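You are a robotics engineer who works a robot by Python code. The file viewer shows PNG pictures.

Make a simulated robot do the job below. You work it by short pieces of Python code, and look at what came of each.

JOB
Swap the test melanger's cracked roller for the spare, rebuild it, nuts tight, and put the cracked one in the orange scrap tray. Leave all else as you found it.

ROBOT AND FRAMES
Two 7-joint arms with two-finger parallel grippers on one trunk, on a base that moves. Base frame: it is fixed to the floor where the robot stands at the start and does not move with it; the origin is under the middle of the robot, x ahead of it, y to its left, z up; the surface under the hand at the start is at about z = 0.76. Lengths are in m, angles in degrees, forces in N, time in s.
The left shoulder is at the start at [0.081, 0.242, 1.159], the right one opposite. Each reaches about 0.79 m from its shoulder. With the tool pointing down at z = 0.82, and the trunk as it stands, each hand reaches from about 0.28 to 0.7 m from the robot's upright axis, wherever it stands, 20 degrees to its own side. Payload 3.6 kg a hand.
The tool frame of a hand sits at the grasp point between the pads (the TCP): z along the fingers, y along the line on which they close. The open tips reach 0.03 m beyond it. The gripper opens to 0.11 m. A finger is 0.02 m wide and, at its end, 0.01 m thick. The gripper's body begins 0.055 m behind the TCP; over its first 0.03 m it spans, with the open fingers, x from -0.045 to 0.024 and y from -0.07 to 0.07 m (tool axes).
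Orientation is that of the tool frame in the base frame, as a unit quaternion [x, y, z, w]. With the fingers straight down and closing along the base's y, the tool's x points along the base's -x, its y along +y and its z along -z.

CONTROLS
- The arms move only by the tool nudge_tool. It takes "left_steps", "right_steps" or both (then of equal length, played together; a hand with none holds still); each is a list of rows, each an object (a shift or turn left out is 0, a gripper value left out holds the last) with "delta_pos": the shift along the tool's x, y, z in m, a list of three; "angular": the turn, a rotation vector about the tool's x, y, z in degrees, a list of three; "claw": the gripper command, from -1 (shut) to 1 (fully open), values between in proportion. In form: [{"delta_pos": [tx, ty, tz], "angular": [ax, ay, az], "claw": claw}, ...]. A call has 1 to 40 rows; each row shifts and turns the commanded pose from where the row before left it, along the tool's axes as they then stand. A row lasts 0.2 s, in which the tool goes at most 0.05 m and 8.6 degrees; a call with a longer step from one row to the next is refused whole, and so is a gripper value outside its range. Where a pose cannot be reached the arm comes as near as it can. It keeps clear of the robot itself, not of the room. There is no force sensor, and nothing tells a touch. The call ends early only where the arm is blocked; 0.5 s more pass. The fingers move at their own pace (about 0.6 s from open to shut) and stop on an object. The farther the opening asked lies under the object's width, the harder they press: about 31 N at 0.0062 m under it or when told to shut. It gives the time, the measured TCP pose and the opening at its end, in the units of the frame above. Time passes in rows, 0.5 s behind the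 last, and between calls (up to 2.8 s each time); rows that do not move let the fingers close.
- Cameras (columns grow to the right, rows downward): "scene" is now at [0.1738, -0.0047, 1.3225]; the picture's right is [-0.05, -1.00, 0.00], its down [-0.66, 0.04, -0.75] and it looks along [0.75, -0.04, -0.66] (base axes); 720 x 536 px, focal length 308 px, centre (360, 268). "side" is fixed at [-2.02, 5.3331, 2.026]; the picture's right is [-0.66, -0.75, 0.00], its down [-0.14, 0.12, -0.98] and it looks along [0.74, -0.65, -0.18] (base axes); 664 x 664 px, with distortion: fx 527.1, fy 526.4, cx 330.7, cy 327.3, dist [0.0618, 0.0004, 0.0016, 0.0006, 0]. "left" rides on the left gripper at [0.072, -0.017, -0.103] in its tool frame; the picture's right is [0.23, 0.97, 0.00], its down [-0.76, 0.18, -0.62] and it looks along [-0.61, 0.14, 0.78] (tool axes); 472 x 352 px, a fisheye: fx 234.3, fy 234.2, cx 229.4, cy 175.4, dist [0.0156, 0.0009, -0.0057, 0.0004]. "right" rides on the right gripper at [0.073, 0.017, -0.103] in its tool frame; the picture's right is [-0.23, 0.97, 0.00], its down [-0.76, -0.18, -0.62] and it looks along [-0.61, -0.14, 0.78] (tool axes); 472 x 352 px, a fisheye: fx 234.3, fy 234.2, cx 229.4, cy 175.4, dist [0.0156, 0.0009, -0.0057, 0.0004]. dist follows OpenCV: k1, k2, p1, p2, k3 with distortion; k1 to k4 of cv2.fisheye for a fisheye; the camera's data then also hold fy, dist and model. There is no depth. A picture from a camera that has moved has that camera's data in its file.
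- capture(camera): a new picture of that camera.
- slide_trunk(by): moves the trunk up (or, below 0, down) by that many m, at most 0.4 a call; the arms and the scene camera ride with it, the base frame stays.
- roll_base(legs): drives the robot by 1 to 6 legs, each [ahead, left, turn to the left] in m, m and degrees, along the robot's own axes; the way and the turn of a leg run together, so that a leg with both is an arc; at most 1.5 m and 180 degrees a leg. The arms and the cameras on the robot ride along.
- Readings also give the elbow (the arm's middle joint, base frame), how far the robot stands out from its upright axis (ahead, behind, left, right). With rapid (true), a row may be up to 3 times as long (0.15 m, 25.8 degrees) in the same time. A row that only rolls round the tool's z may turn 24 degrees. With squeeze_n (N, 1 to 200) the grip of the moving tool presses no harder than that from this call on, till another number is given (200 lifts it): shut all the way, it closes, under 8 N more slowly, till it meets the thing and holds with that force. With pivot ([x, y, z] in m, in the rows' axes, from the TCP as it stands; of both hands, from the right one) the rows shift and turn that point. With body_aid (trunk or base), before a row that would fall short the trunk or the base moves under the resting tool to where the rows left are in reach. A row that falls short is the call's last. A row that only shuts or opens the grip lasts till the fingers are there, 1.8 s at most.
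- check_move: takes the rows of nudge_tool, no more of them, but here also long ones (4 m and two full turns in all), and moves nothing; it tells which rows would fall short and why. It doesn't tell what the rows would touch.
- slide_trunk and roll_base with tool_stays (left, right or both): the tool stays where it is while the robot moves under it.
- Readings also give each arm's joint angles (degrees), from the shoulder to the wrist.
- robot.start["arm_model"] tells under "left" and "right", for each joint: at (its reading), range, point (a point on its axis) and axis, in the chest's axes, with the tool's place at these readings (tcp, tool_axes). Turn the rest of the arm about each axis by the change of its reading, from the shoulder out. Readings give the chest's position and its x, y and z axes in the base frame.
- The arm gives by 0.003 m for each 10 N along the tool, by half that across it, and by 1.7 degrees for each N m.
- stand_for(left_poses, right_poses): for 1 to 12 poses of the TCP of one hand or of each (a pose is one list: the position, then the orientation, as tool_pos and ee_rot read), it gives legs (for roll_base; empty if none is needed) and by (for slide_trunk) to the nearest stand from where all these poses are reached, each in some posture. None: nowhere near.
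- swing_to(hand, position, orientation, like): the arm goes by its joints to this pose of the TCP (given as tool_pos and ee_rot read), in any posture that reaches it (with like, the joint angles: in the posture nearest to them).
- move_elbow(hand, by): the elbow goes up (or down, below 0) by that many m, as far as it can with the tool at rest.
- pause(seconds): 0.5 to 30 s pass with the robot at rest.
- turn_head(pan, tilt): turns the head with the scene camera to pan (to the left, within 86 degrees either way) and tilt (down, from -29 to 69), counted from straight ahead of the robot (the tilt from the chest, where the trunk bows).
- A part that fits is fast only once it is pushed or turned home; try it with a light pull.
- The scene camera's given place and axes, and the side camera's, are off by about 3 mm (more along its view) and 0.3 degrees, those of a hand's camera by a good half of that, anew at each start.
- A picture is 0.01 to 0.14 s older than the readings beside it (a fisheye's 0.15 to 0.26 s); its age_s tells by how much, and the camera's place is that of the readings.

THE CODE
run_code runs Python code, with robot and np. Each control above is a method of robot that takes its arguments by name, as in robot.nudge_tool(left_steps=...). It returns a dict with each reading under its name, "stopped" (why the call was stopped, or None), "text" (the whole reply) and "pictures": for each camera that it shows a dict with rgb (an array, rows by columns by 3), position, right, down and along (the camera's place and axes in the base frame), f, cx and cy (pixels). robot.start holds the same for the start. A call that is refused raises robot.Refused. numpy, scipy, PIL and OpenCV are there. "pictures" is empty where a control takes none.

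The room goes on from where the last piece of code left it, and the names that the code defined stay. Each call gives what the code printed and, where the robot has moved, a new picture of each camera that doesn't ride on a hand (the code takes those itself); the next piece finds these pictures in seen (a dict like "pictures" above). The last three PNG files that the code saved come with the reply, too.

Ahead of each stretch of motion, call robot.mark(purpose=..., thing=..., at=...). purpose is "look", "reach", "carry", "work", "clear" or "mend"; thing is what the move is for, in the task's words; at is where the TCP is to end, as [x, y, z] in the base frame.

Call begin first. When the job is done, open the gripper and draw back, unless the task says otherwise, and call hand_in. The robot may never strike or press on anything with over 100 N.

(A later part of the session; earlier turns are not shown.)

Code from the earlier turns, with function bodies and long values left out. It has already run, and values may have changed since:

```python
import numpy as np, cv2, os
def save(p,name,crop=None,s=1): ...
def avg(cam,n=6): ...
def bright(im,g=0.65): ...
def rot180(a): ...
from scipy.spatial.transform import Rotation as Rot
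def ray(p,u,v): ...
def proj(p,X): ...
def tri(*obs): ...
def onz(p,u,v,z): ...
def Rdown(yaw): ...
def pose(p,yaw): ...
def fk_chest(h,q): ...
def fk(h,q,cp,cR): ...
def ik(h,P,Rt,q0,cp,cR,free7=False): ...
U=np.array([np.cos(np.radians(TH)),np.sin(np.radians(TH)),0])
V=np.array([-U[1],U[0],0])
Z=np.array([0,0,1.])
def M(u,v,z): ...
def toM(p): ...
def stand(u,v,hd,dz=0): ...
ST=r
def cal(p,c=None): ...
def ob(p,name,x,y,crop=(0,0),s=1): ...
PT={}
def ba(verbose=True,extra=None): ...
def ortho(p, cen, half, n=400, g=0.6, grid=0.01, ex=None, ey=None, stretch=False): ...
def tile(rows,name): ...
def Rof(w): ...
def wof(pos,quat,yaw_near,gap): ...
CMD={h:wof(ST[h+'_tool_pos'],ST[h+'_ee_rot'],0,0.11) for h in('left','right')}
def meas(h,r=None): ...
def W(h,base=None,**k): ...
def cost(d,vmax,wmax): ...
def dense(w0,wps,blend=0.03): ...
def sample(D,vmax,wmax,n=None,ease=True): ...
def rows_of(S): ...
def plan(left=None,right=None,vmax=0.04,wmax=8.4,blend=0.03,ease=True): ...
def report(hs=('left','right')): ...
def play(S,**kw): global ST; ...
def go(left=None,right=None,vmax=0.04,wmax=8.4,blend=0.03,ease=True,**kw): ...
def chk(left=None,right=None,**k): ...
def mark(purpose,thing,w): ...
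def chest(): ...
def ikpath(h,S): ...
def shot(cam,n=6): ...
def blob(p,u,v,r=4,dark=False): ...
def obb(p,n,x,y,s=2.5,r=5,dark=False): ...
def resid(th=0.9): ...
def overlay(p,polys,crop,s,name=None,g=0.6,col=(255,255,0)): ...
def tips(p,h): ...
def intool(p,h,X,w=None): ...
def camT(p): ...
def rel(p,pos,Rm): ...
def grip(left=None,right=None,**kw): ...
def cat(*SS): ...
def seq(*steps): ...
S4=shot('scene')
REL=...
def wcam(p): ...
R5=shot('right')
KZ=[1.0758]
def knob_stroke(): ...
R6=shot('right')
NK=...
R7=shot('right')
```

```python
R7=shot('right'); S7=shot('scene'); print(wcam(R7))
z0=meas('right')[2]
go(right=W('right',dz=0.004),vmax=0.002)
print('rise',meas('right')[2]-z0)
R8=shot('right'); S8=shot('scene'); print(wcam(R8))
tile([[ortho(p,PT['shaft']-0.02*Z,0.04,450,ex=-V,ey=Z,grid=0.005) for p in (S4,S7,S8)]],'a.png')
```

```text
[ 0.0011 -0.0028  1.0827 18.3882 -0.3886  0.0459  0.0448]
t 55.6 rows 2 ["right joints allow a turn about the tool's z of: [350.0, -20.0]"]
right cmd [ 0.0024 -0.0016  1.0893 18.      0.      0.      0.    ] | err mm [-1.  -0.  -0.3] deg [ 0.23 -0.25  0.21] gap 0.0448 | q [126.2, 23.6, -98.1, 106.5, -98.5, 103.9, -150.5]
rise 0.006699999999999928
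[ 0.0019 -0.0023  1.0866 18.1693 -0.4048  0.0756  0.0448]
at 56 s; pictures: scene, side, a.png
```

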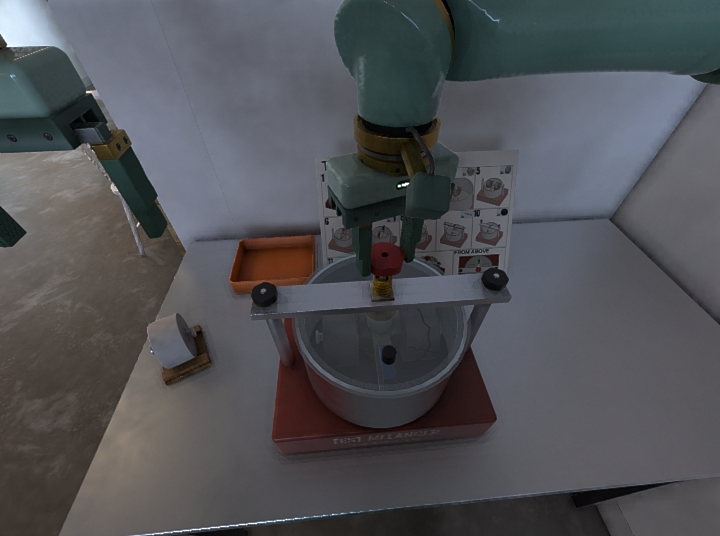

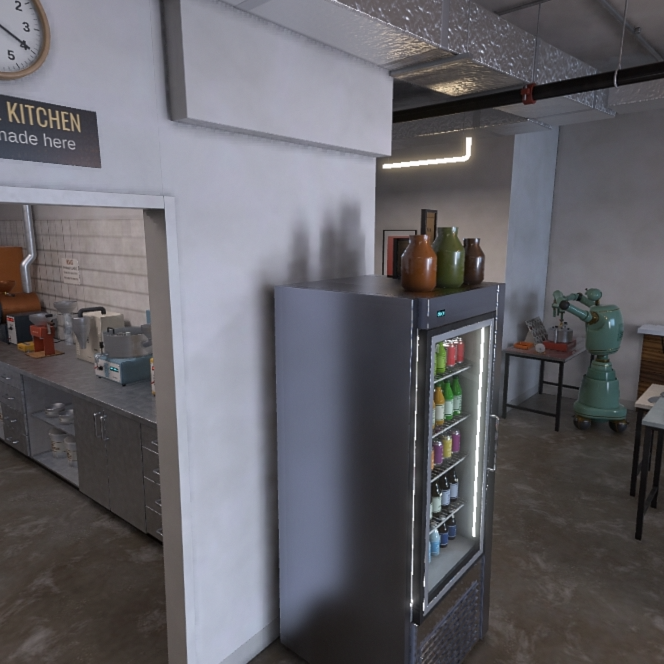

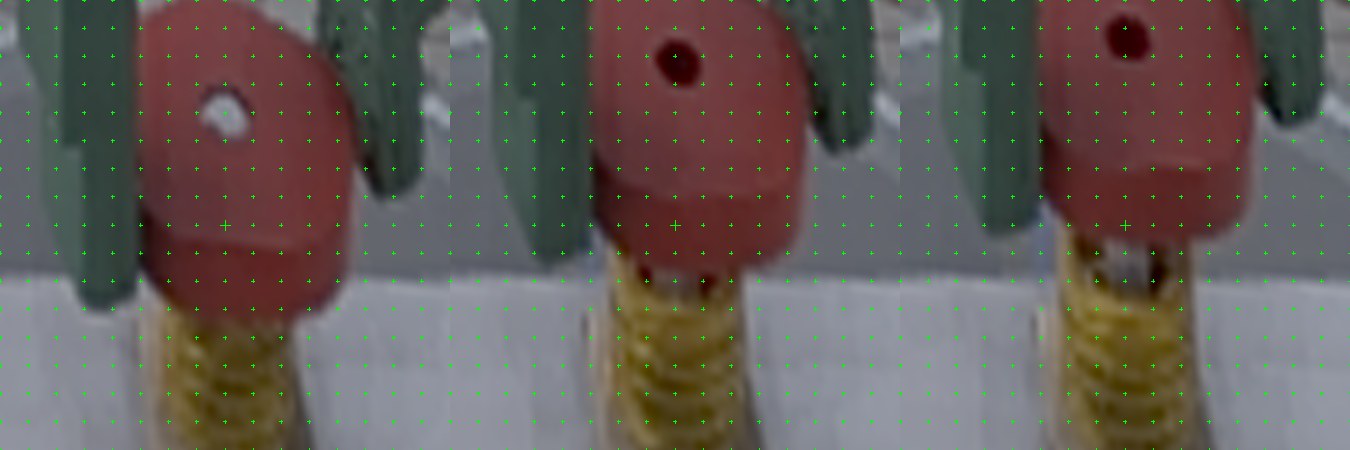

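```python
KNOB_GRIP=CMD['right'].copy()
mark('carry','red knob to the table',[-0.10,-0.27,0.79])
S=seq(dict(right=[dict(z=1.135),dict(u=-0.10,v=-0.26,z=1.10),dict(v=-0.27,z=0.825,yaw=0)],left=[dict(u=-0.02,v=0.25),dict(u=0.003,v=0.0,z=1.105,yaw=10,gap=0.05)],blend=0.05))
r=robot.check_move(left_steps=rows_of(S['left']),right_steps=rows_of(S['right'])); print(r['text'])
print(np.hstack([S['left'][:,:3],S['right'][:,:3]]).round(3))
```

```text
right hand would fall short: row 8 (row 8: joint 1, 7 at its end (1 is at the shoulder); short by 0.02 m and 0.0 degrees; another posture of the arm reaches the last pose; with body_aid the robot looks for a place from which the rows are in reach)
[[-0.02   0.27   1.17   0.002 -0.002  1.089]
 [-0.02   0.26   1.17   0.002 -0.002  1.109]
 [-0.019  0.242  1.167 -0.007 -0.026  1.13 ]
 [-0.017  0.223  1.163 -0.021 -0.062  1.127]
 [-0.016  0.205  1.158 -0.036 -0.098  1.122]
 [-0.014  0.186  1.153 -0.05  -0.134  1.117]
 [-0.012  0.168  1.149 -0.064 -0.17   1.112]
 [-0.011  0.149  1.144 -0.079 -0.207  1.107]
 [-0.009  0.131  1.139 -0.092 -0.241  1.096]
 [-0.007  0.112  1.134 -0.1   -0.26   1.064]
 [-0.006  0.094  1.129 -0.1   -0.263  1.025]
 [-0.004  0.076  1.125 -0.1   -0.264  0.986]
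 [-0.002  0.057  1.12  -0.1   -0.266  0.946]
 [-0.001  0.039  1.115 -0.1   -0.267  0.907]
 [ 0.001  0.02   1.11  -0.1   -0.268  0.868]
 [ 0.002  0.006  1.107 -0.1   -0.27   0.839]
 [ 0.003  0.     1.105 -0.1   -0.27   0.825]]
at 56 s; pictures: scene, side
```

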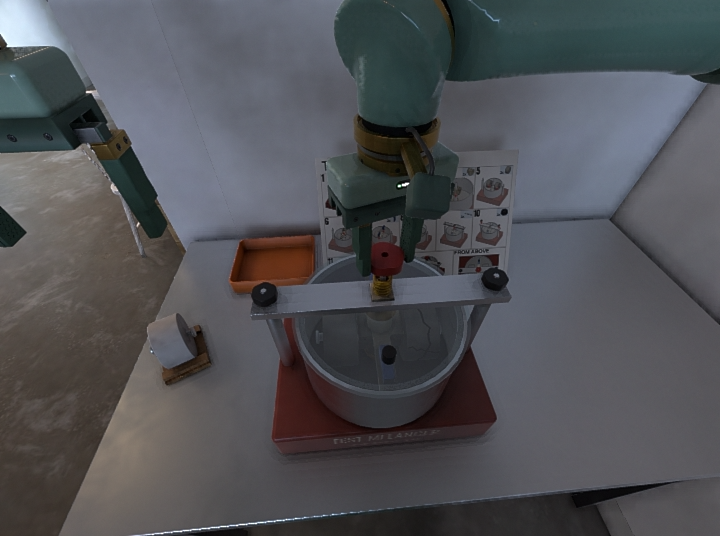

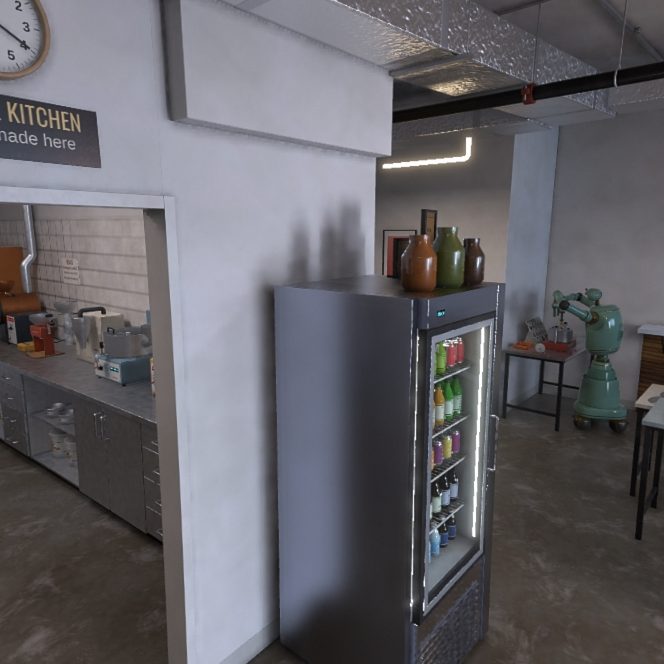

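```python
def checkS(S):
    r=robot.check_move(**{h+'_steps':rows_of(s[:41]) for h,s in S.items()}); ok='every row is in reach' in r['text']
    if not ok: print('CHECK:',r['text'])
    return ok
def run(*steps,**kw):
    S=seq(*steps)
    if not checkS(S): raise RuntimeError('not in reach')
    return play(S,**kw)
mark('carry','red knob to the table',[-0.10,-0.28,0.79])
run(dict(right=[dict(z=1.135),dict(u=-0.10,v=-0.27,z=1.10,yaw=-45),dict(v=-0.28,z=0.815,yaw=-54)],left=[dict(u=-0.02,v=0.25),dict(u=0.003,v=0.0,z=1.105,yaw=15,gap=0.05)],blend=0.05,vmax=0.035))
```

```text
t 60.8 rows 19 ["left joints allow a turn about the tool's z of: [50.0, -310.0]", "right joints allow a turn about the tool's z of: [260.0, -90.0]"]
left cmd [ 0.003  0.     1.105 15.     0.     0.     0.05 ] | err mm [-1.5 -2.   0.9] deg [ 0.17 -0.23 -0.01] gap 0.05 | q [122.8, 2.2, -91.1, 86.6, -103.1, 111.1, -116.5]
right cmd [ -0.1    -0.28    0.815 -54.      0.      0.      0.   ] | err mm [ 0.6  0.4 -1.6] deg [ 0.24  0.04 -0.16] gap 0.0448 | q [98.0, 78.1, -123.5, 131.4, -137.1, 76.3, -88.4]
at 61 s; pictures: scene, side
```

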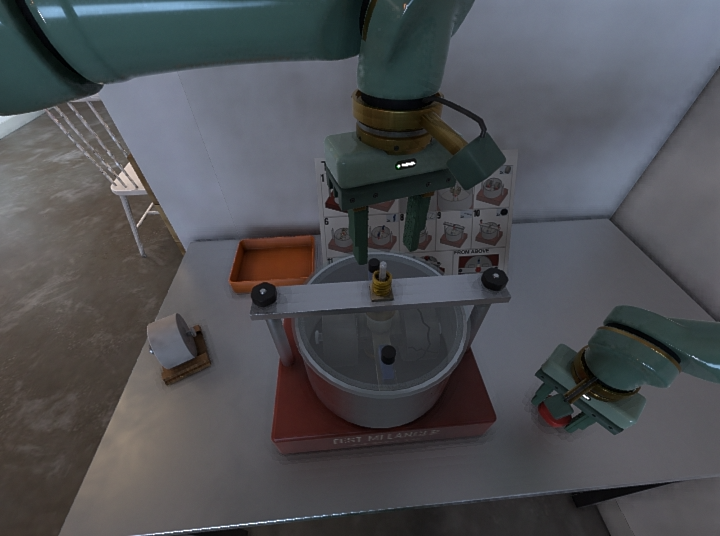

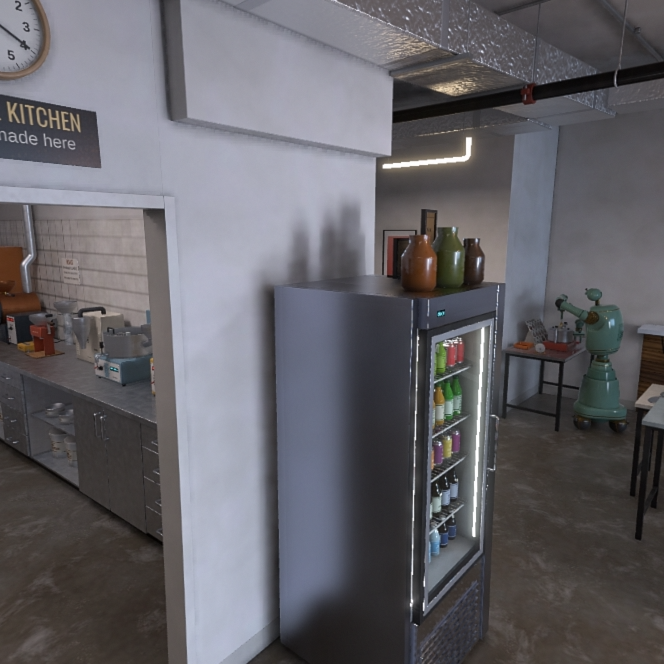

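```python
R9=shot('right'); L9=shot('left'); S9=shot('scene')
overlay(R9,tips(R9,'right'),(0,0,472,260),2.6,'a.png')
overlay(L9,[PT[n] for n in PT],(0,0,472,260),2.6,'b.png')
overlay(S9,[PT['shaft']]+tips(S9,'left')+tips(S9,'right'),(320,180,660,450),4,'c.png')
```

```text
at 61 s; pictures: a.png, b.png, c.png
```

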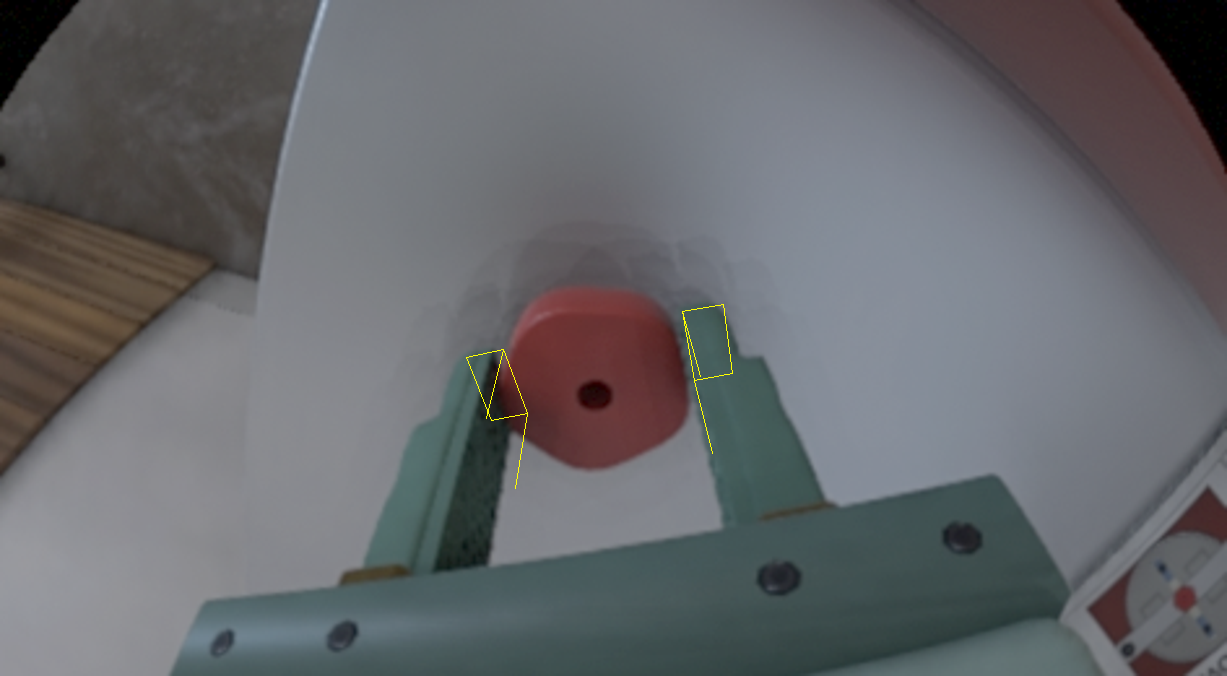

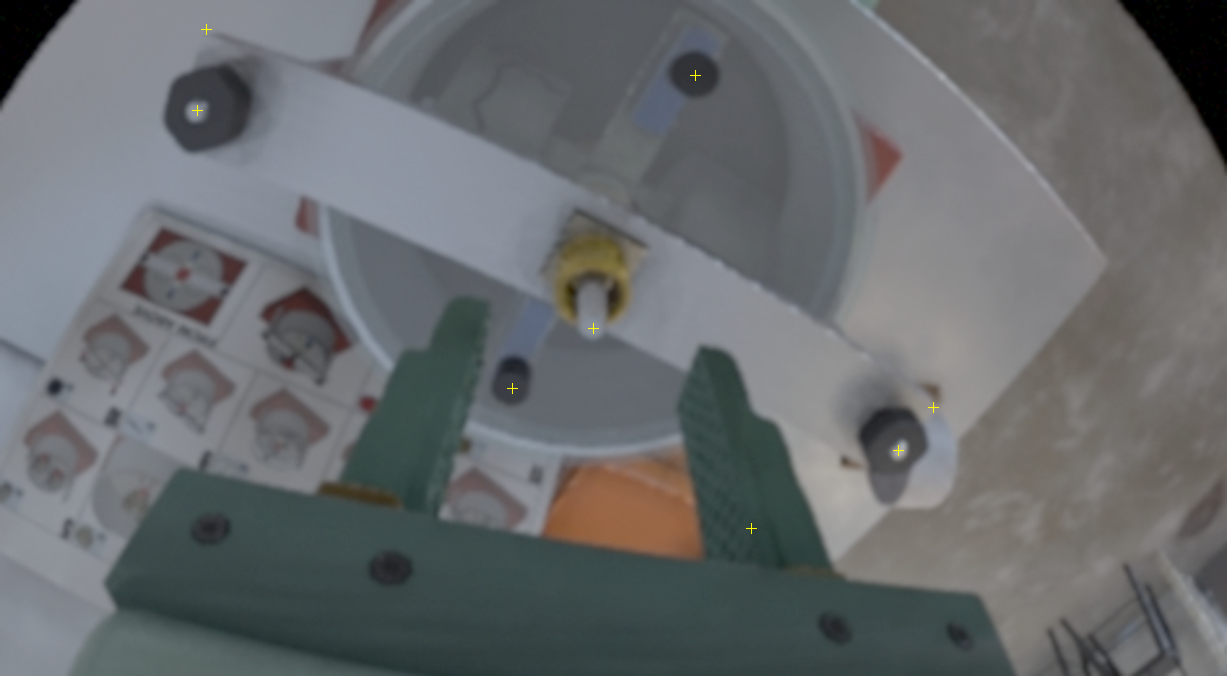

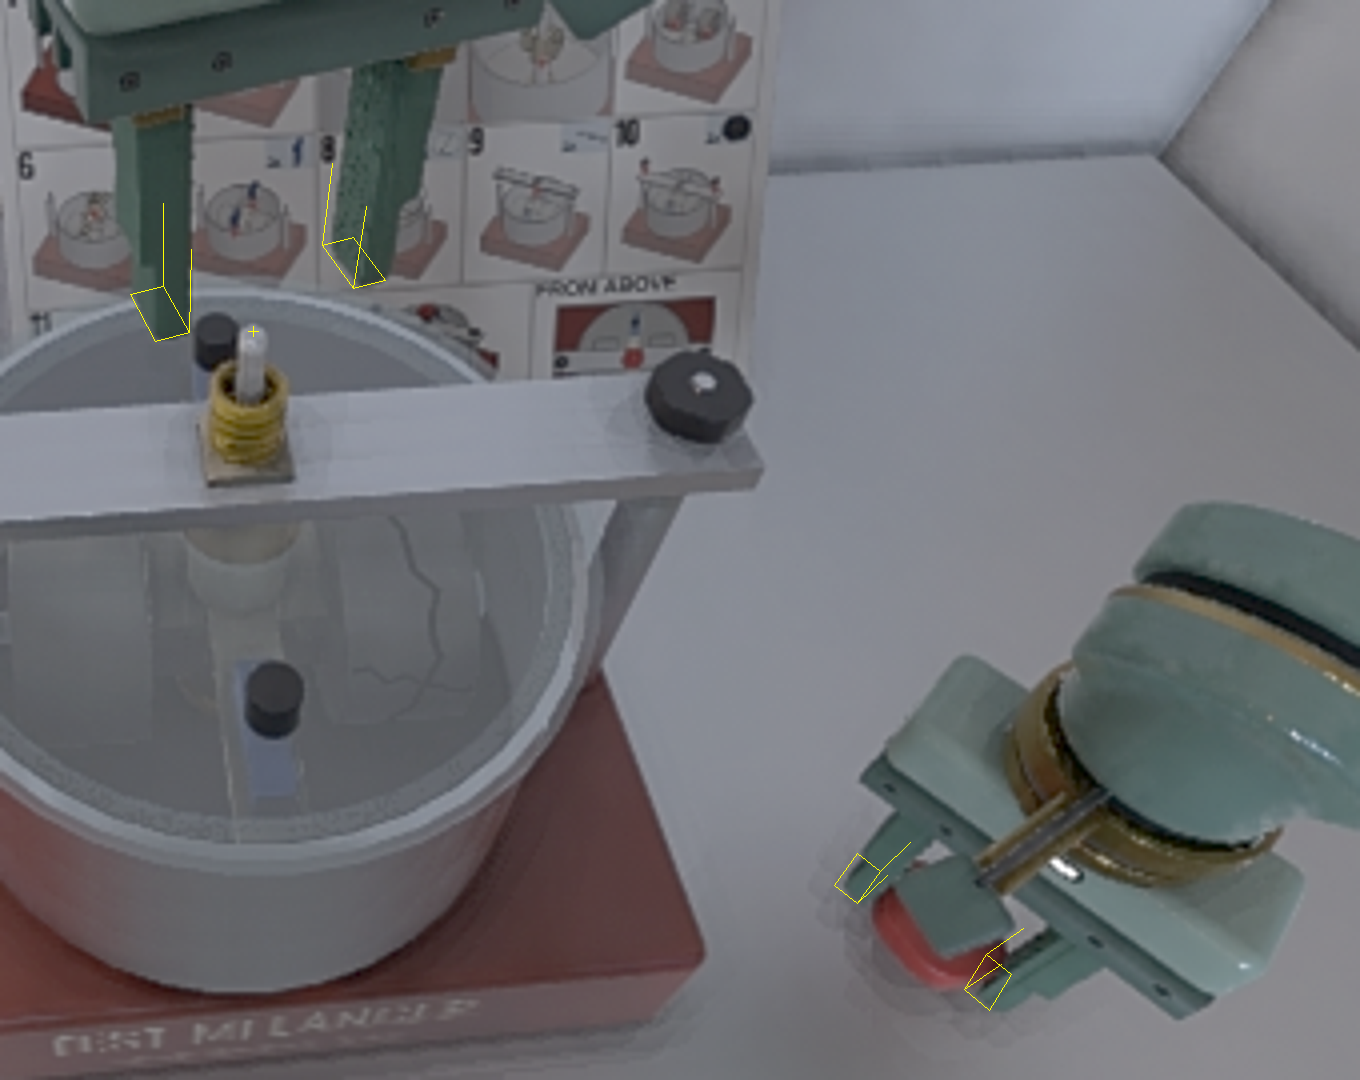

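```python
obb(L9,'studR',197,111,s=2.6,r=6); obb(L9,'studL',899,449,s=2.6,r=5); ob(L9,'pegN',695,76,s=2.6); ob(L9,'pegF',512,388,s=2.6); ob(L9,'shaft',592,326,s=2.6)
ba(); resid()
def fkw(h,r=None):
    r=r or ST; p,Rm,_=fk(h,r[h+'_joint angles'],*CH); return toM(p)
CH=chest()
print('spring top',toM(tri((cal(L9),592/2.6,292/2.6),(cal(S9),320+250/4,180+386/4))[0]))
print('table edge pts',toM(onz(cal(R9),300/2.6,80/2.6,0.761)),toM(onz(cal(R9),262/2.6,260/2.6,0.761)))
f0=fkw('right')-CMD['right'][:3]
mark('carry','red knob to the table',[-0.10,-0.28,0.798])
run(dict(right=dict(z=0.798),left=dict(z=1.046,yaw=0),vmax=0.015))
print('fk lag',(fkw('right')-CMD['right'][:3]-f0)*1000)
R10=shot('right'); L10=shot('left'); print(wcam(R10)-CMD['right'])
overlay(R10,tips(R10,'right'),(0,0,472,260),2.6,'a.png')
overlay(L10,[PT[n] for n in PT]+tips(L10,'left'),(100,40,372,230),4.5,'b.png')
```

```text
studR 75.5 42.88 given 75.76923076923077 42.69230769230769
studL 346.22 173.31 given 345.7692307692308 172.69230769230768
brNL [0.4948 0.0075 1.0018] [-0.0171  0.1644  1.0018] [1.5 0.8 2.2]
brNR [ 0.541  -0.3187  1.0056] [-0.0237 -0.1651  1.0056] [1.  0.7 1.9]
pegF [ 0.613  -0.1418  0.9852] [ 0.0756 -0.002   0.9852] [0.5 0.4 1.7]
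pegN [ 0.4662 -0.1647  0.9841] [-0.0729 -0.001   0.9841] [0.4 0.4 1.5]
shaft [ 0.5397 -0.1532  1.0577] [ 0.0015 -0.0015  1.0577] [0.4 0.3 1.4]
studL [ 0.5171 -0.0068  1.022 ] [0.0026 0.1467 1.022 ] [0.5 0.5 1.5]
studR [ 0.5621 -0.299   1.0226] [ 0.0002 -0.149   1.0226] [0.5 0.5 1.6]
tray1 [0.7177 0.1778 0.7981] [0.2301 0.2969 0.7981] [3.7 1.8 5. ]
scene [ 0.9 -1.3  1.2] [-0.11  0.11  0.15]
left [ 2.   0.5 -1.7] [-0.1   0.08  0.1 ]
right [ 0.3 -2.5  0. ] [-0.13 -0.    0.11]
rms 0.23653118431818654 max 0.7164848339286465
spring top [ 0.0012 -0.0018  1.0342]
table edge pts [-0.1982 -0.2409  0.761 ] [-0.1993 -0.2945  0.761 ]
t 63.0 rows 6 ["left joints allow a turn about the tool's z of: [40.0, -320.0]", "right joints allow a turn about the tool's z of: [260.0, -90.0]"]
left cmd [0.003 0.    1.046 0.    0.    0.    0.05 ] | err mm [-1.9  0.2  2. ] deg [ 0.09  0.11 -0.01] gap 0.05 | q [117.3, 2.7, -94.8, 91.1, -105.4, 104.0, -125.4]
right cmd [ -0.1    -0.28    0.798 -54.      0.      0.      0.   ] | err mm [-0.4 -0.5  0.3] deg [ 0.24 -0.02 -0.26] gap 0.0448 | q [95.6, 76.6, -123.9, 129.4, -137.9, 73.6, -86.8]
fk lag [ 0.5878 -1.0224  1.7494]
[-0.0006  0.0004  0.0002  0.2576  0.0112 -0.1094  0.0448]
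at 63 s; pictures: scene, side, a.png, b.png
```

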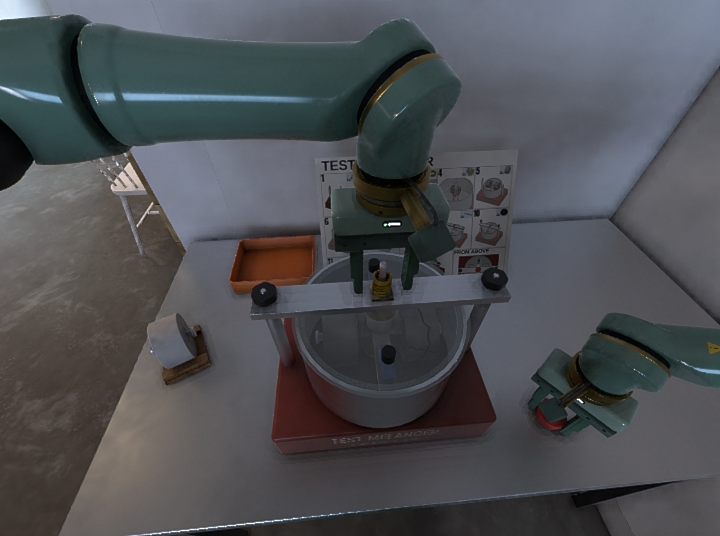

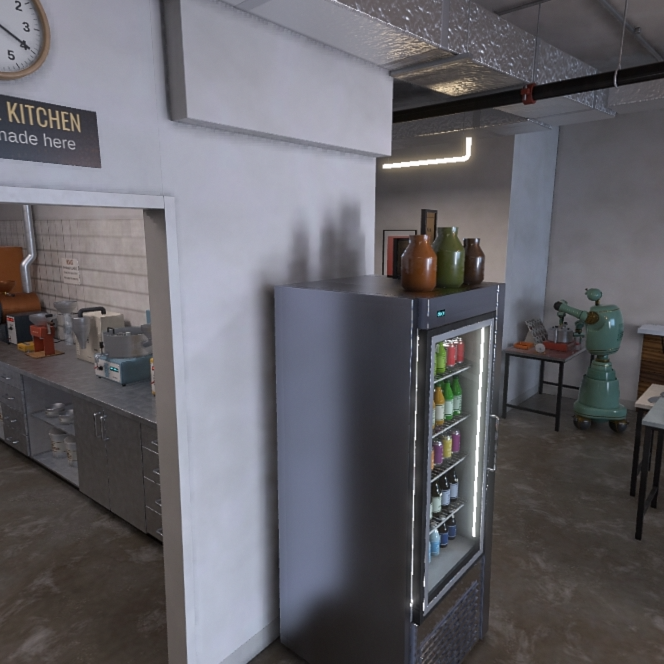

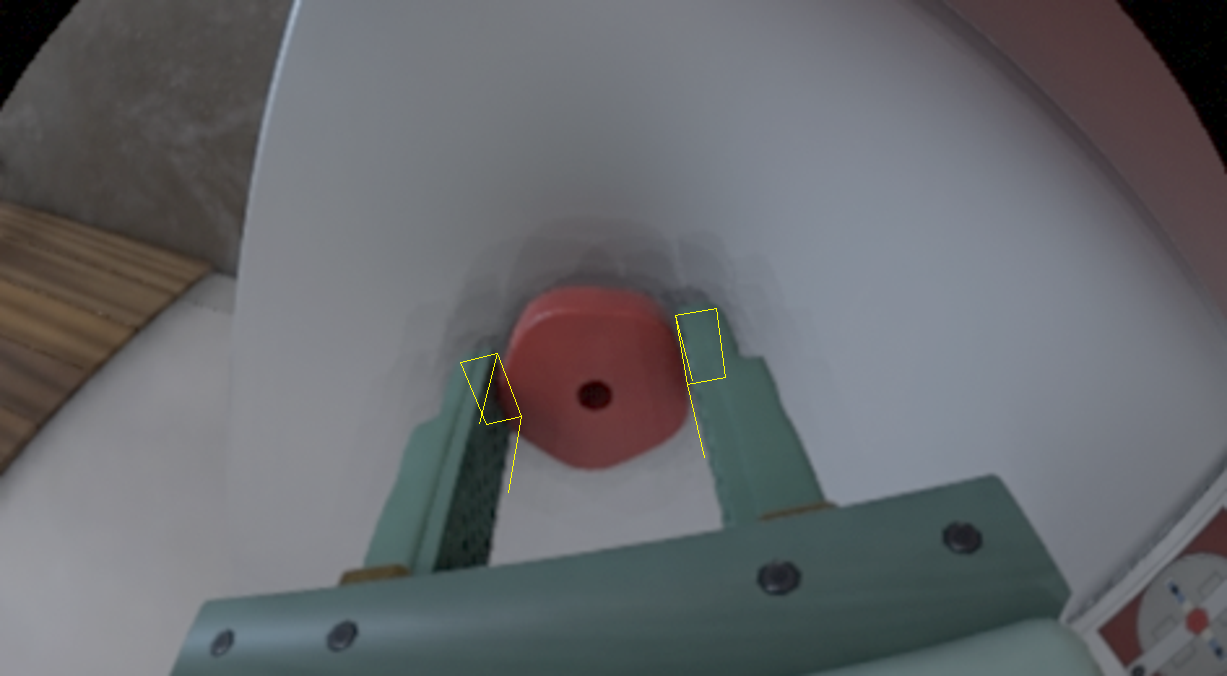

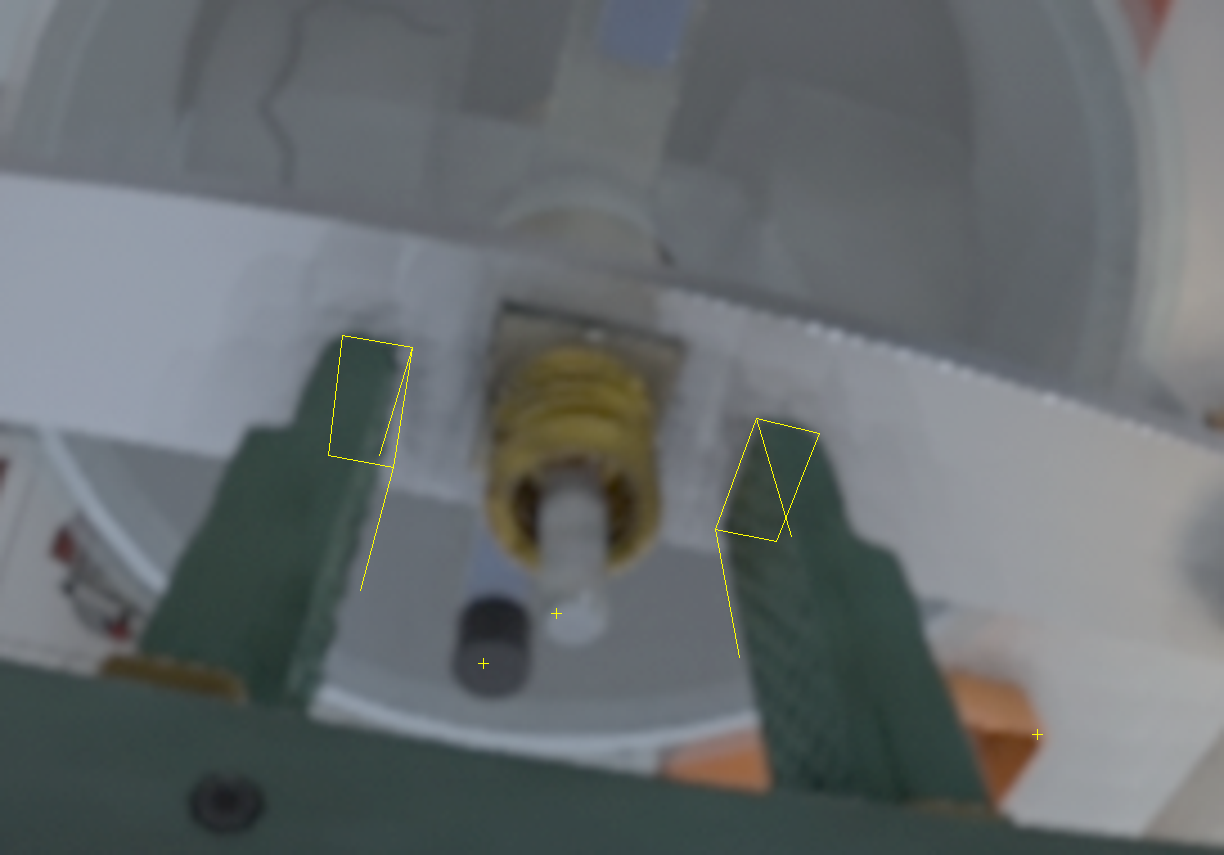

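```python
for p in (R7,R8,R9,R10): REL['right'].append(rel(p,M(*p['w']['right'][:3]),Rof(p['w']['right'])))
for p in (L9,L10): REL['left'].append(rel(p,M(*p['w']['left'][:3]),Rof(p['w']['left'])))
TC={h:(np.mean([a[0] for a in REL[h]],0),Rot.concatenate([a[1] for a in REL[h]]).mean()) for h in REL}
print({h:(TC[h][0],np.std([a[0] for a in REL[h]],0)) for h in TC})
def at(p,w):
    # the same picture, with the camera placed from the tool pose w
    h=p['cam']; q=dict(p); Rm=Rof(w); q['position']=M(*w[:3])+Rm.apply(TC[h][0]); q['right'],q['down'],q['along']=(Rm*TC[h][1]).as_matrix().T; return q
def profile(p,a,b,n=200,wid=None,m=15):
    t=np.linspace(0,1,n); X=np.asarray(a)+t[:,None]*(np.asarray(b)-a)
    offs=[0*X[0]] if wid is None else [wid*s for s in np.linspace(-1,1,m)]
    out=0
    for o in offs:
        uv=proj(cal(p),X+o).astype(np.float32)-.5
        out=out+cv2.remap(p['rgb'].astype(np.float32),uv[None,:,0].copy(),uv[None,:,1].copy(),cv2.INTER_CUBIC)[0]
    return t,out/len(offs)
def edge(p,a,b,wid=None,ch=None,sign=0):
    t,pr=profile(p,a,b,200,wid); g=pr.mean(1) if ch is None else pr@np.array(ch)
    from scipy.ndimage import gaussian_filter1d
    d=gaussian_filter1d(g,3,order=1); d=np.abs(d) if sign==0 else d*sign; i=np.argmax(d[5:-5])+5
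    return np.asarray(a)+t[i]*(np.asarray(b)-a)
for p in (R9,R10):
    q=at(p,p['cmd']['right'])
    print(toM(edge(q,M(-0.21,-0.26,0.761),M(-0.185,-0.26,0.761),0.02*V,sign=1)), toM(edge(q,M(-0.08,-0.19,0.761),M(-0.08,-0.15,0.761),0.02*U,ch=(1,-1,0),sign=1)))
tile([[ortho(at(p,p['cmd']['right']),M(-0.08,-0.25,0.761),0.15,650,grid=0.02) for p in (R9,R10)]],'a.png')
```

```text
{'right': (array([ 0.0731,  0.0167, -0.1039]), array([0.0007, 0.0006, 0.0009])), 'left': (array([ 0.0731, -0.0178, -0.1022]), array([0.0006, 0.0004, 0.0003]))}
[-0.1991 -0.26    0.761 ] [-0.08   -0.1777  0.761 ]
[-0.1984 -0.26    0.761 ] [-0.08   -0.1834  0.761 ]
at 63 s; pictures: a.png
```

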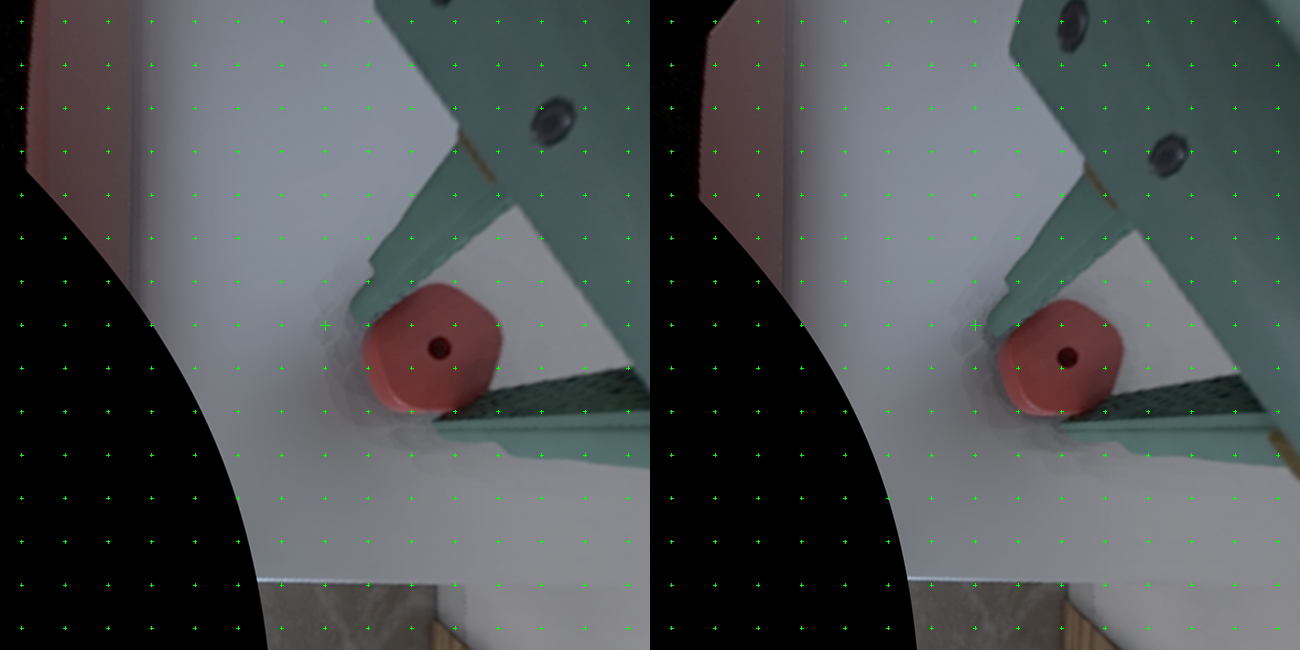

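```python
R10=shot('right'); L10=shot('left')
q=at(L10,L10['cmd']['left']); print('shaft by left cam',toM(onz(cal(q),100+576/4.5,40+618/4.5,PT['shaft'][2])))
play(seq(dict(right=dict(z=0.796),left=dict(gap=0.03)),('grip',{'left':0})))
R11=shot('right'); L11=shot('left')
for p in (R9,R10,R11):
    q=at(p,p['cmd']['right']); print(p['cmd']['right'][2],toM(edge(q,M(-0.21,-0.26,0.761),M(-0.185,-0.26,0.761),0.02*V,sign=1)))
print(np.abs(R11['rgb'].astype(float)-R10['rgb']).mean())
d=np.clip(128+4*(R11['rgb'].astype(float)-R10['rgb']),0,255).astype(np.uint8); save(d,'a.png',None,2)
overlay(L11,[PT[n] for n in PT],(100,40,372,230),4.5,'b.png')
```

```text
shaft by left cam [0.0019 0.0006 1.0577]
t 64.2 rows 2 ["left joints allow a turn about the tool's z of: [40.0, -320.0]", "right joints allow a turn about the tool's z of: [260.0, -90.0]"]
left cmd [0.003 0.    1.046 0.    0.    0.    0.   ] | err mm [-2.   0.5  1.9] deg [ 0.09  0.11 -0.01] gap 0.0233 | q [117.3, 2.7, -94.8, 91.1, -105.4, 104.0, -125.4]
right cmd [ -0.1    -0.28    0.796 -54.      0.      0.      0.   ] | err mm [-0.4 -0.5  2.3] deg [ 0.24  0.08 -0.32] gap 0.0448 | q [95.5, 76.6, -123.8, 129.4, -137.9, 73.6, -86.8]
0.815 [-0.1991 -0.26    0.761 ]
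0.798 [-0.1984 -0.26    0.761 ]
0.796 [-0.1974 -0.26    0.761 ]
1.2575456631997946
at 64 s; pictures: scene, side, a.png, b.png
```

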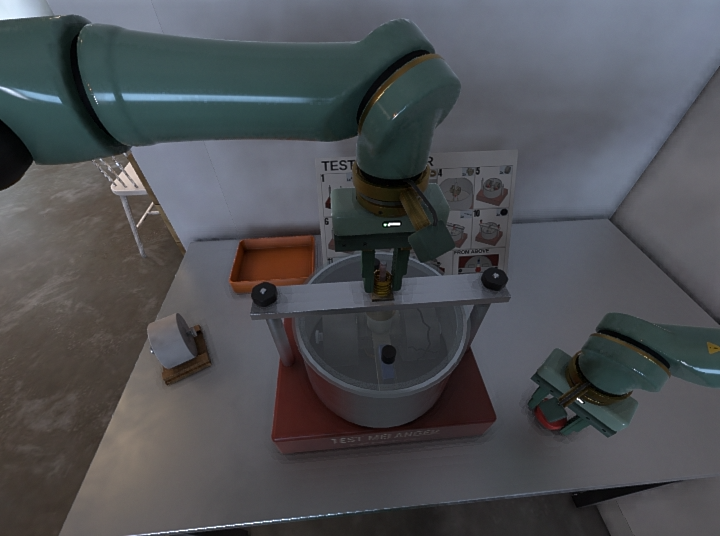

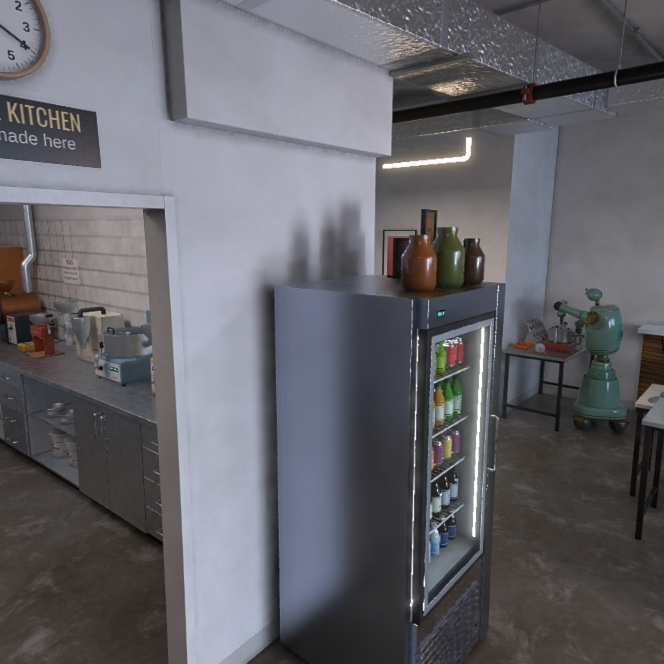

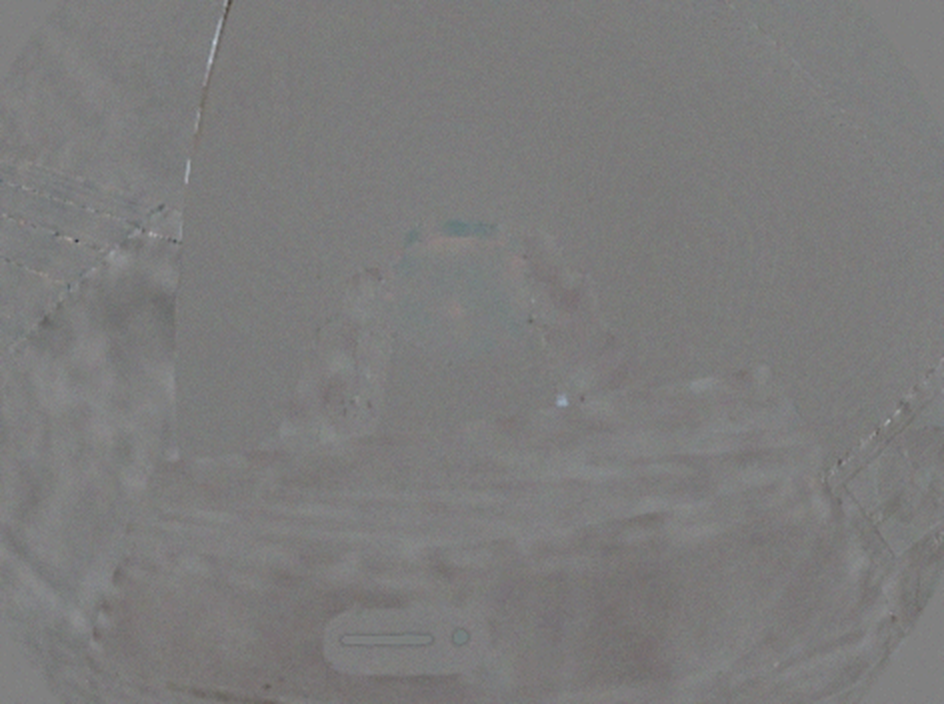

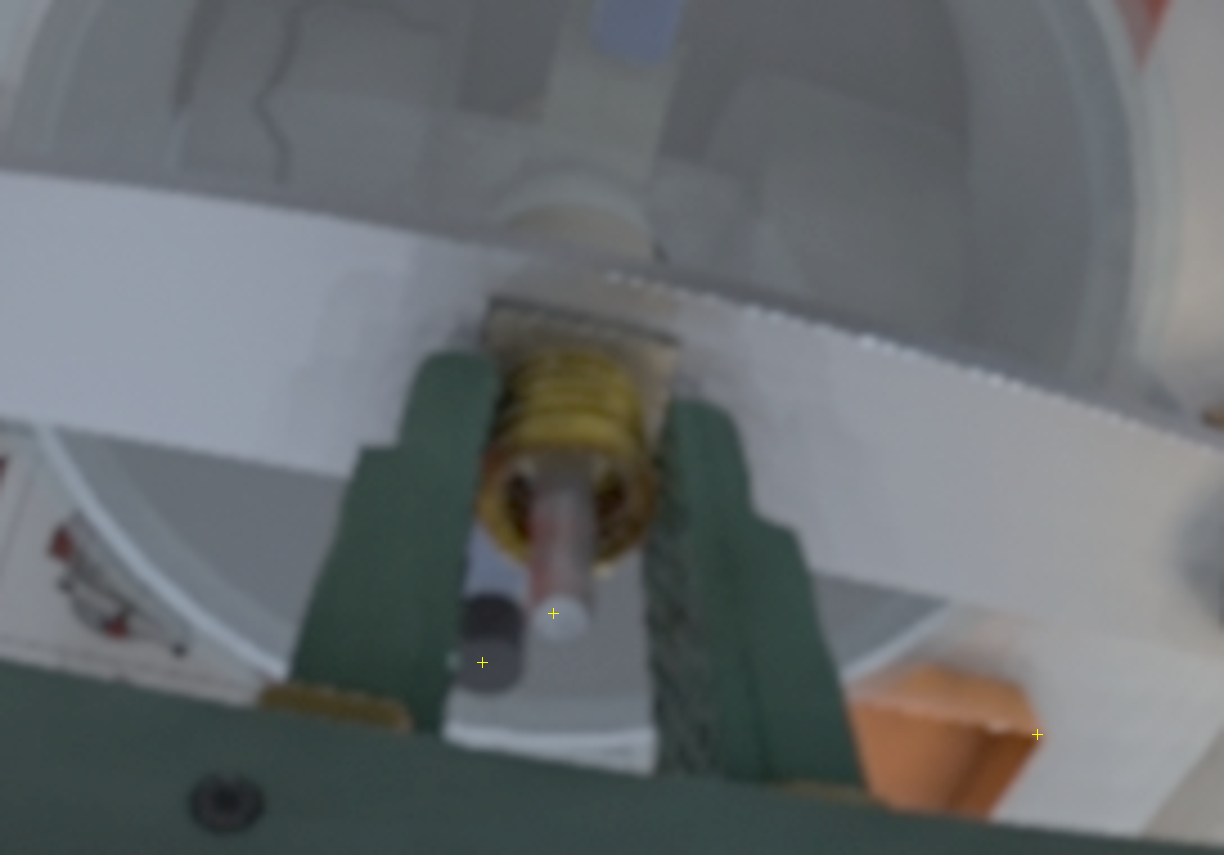

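```python
PARK={}; HOME={}
HOME['spring']=CMD['left'].copy(); HOME['knob']=KNOB_GRIP.copy(); REFP={'spring':L11,'knob':R9}
sR=toM(PT['studR']); sL=toM(PT['studL'])
mark('carry','spring to the table',[-0.11,0.27,0.802])
play(seq(dict(right=dict(z=0.7993),left=dict(dz=0.002)),('grip',{'right':0.065})))
PARK['knob']=CMD['right'].copy()
R12=shot('right')
run(dict(right=[dict(z=0.87,yaw=-60),dict(z=1.07,yaw=-170,gap=0.055),dict(u=sR[0]+0.001,v=sR[1],z=1.075,yaw=-300,gap=0.05)],
         left=[dict(z=1.125),dict(u=-0.11,v=0.27,z=1.11,yaw=10),dict(z=0.812)],blend=0.04,vmax=0.035))
overlay(R12,[],(100,40,372,230),3,'a.png')
```

```text
t 65.2 rows 2 ["left joints allow a turn about the tool's z of: [40.0, -320.0]", "right joints allow a turn about the tool's z of: [260.0, -90.0]"]
left cmd [0.003 0.    1.048 0.    0.    0.    0.   ] | err mm [-1.   0.2  0.8] deg [0.09 0.   0.  ] gap 0.0233 | q [117.6, 2.7, -94.6, 90.9, -105.1, 104.2, -125.7]
right cmd [ -0.1     -0.28     0.7993 -54.       0.       0.       0.065 ] | err mm [-0.8  0.3 -1.9] deg [0.39 0.06 0.1 ] gap 0.0648 | q [95.3, 76.7, -123.8, 129.3, -137.7, 73.1, -87.0]
CHECK: left hand would fall short: row 21, 22, 23, 25 (row 21: joint 4 at its end (1 is at the shoulder); short by 0.011 m and 0.0 degrees; another posture of the arm reaches the last pose; with body_aid the robot looks for a place from which the rows are in reach)
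Traceback (most recent call last):
  File "code30", line 9, in <module>
    run(dict(right=[dict(z=0.87,yaw=-60),dict(z=1.07,yaw=-170,gap=0.055),dict(u=sR[0]+0.001,v=sR[1],z=1.075,yaw=-300,gap=0.05)],
    ~~~^^^^^^^^^^^^^^^^^^^^^^^^^^^^^^^^^^^^^^^^^^^^^^^^^^^^^^^^^^^^^^^^^^^^^^^^^^^^^^^^^^^^^^^^^^^^^^^^^^^^^^^^^^^^^^^^^^^^^^^^^
  File "code25", line 8, in run
    if not checkS(S): raise RuntimeError('not in reach')
                      ^^^^^^^^^^^^^^^^^^^^^^^^^^^^^^^^^^
RuntimeError: not in reach
at 65 s; pictures: scene, side
```

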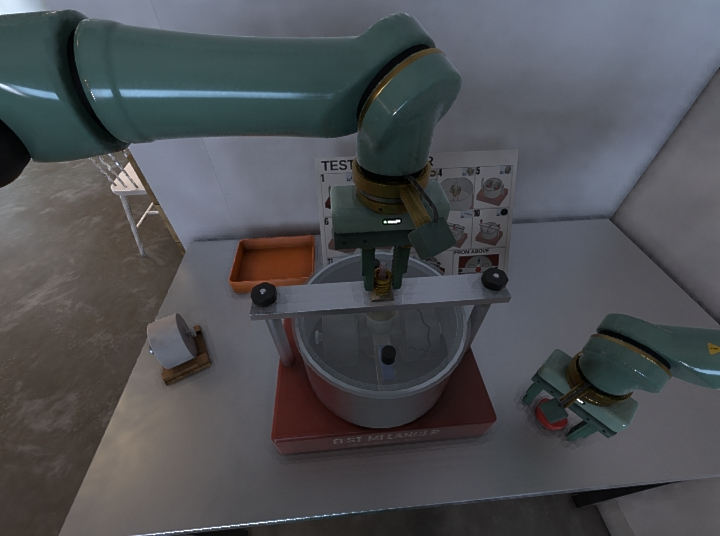

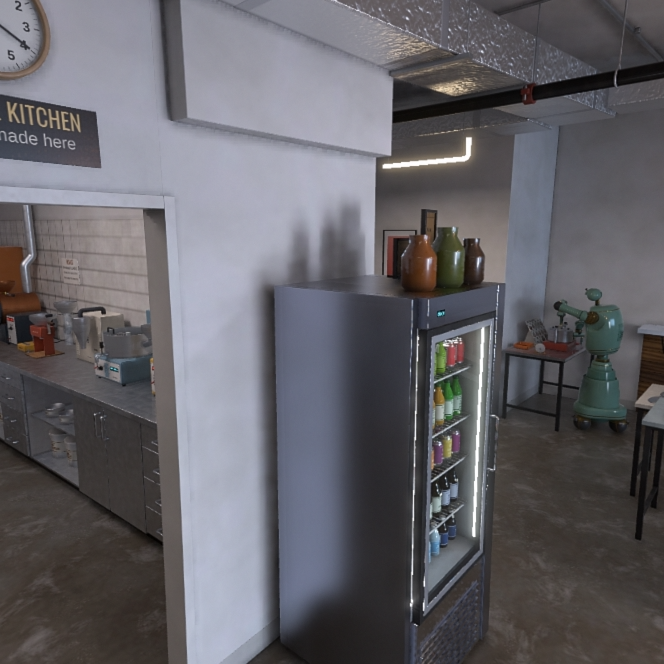

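```python
R13=shot('right'); L13=shot('left'); S13=shot('scene')
overlay(at(R13,CMD['right']),[PT[n] for n in PT],(0,0,472,260),2.6,'a.png')
overlay(L13,[],(0,0,472,260),2.6,'b.png')
overlay(S13,[PT['shaft'],PT['studL'],PT['studR']],(240,200,620,460),3.5,'c.png')
```

```text
at 65 s; pictures: a.png, b.png, c.png
```

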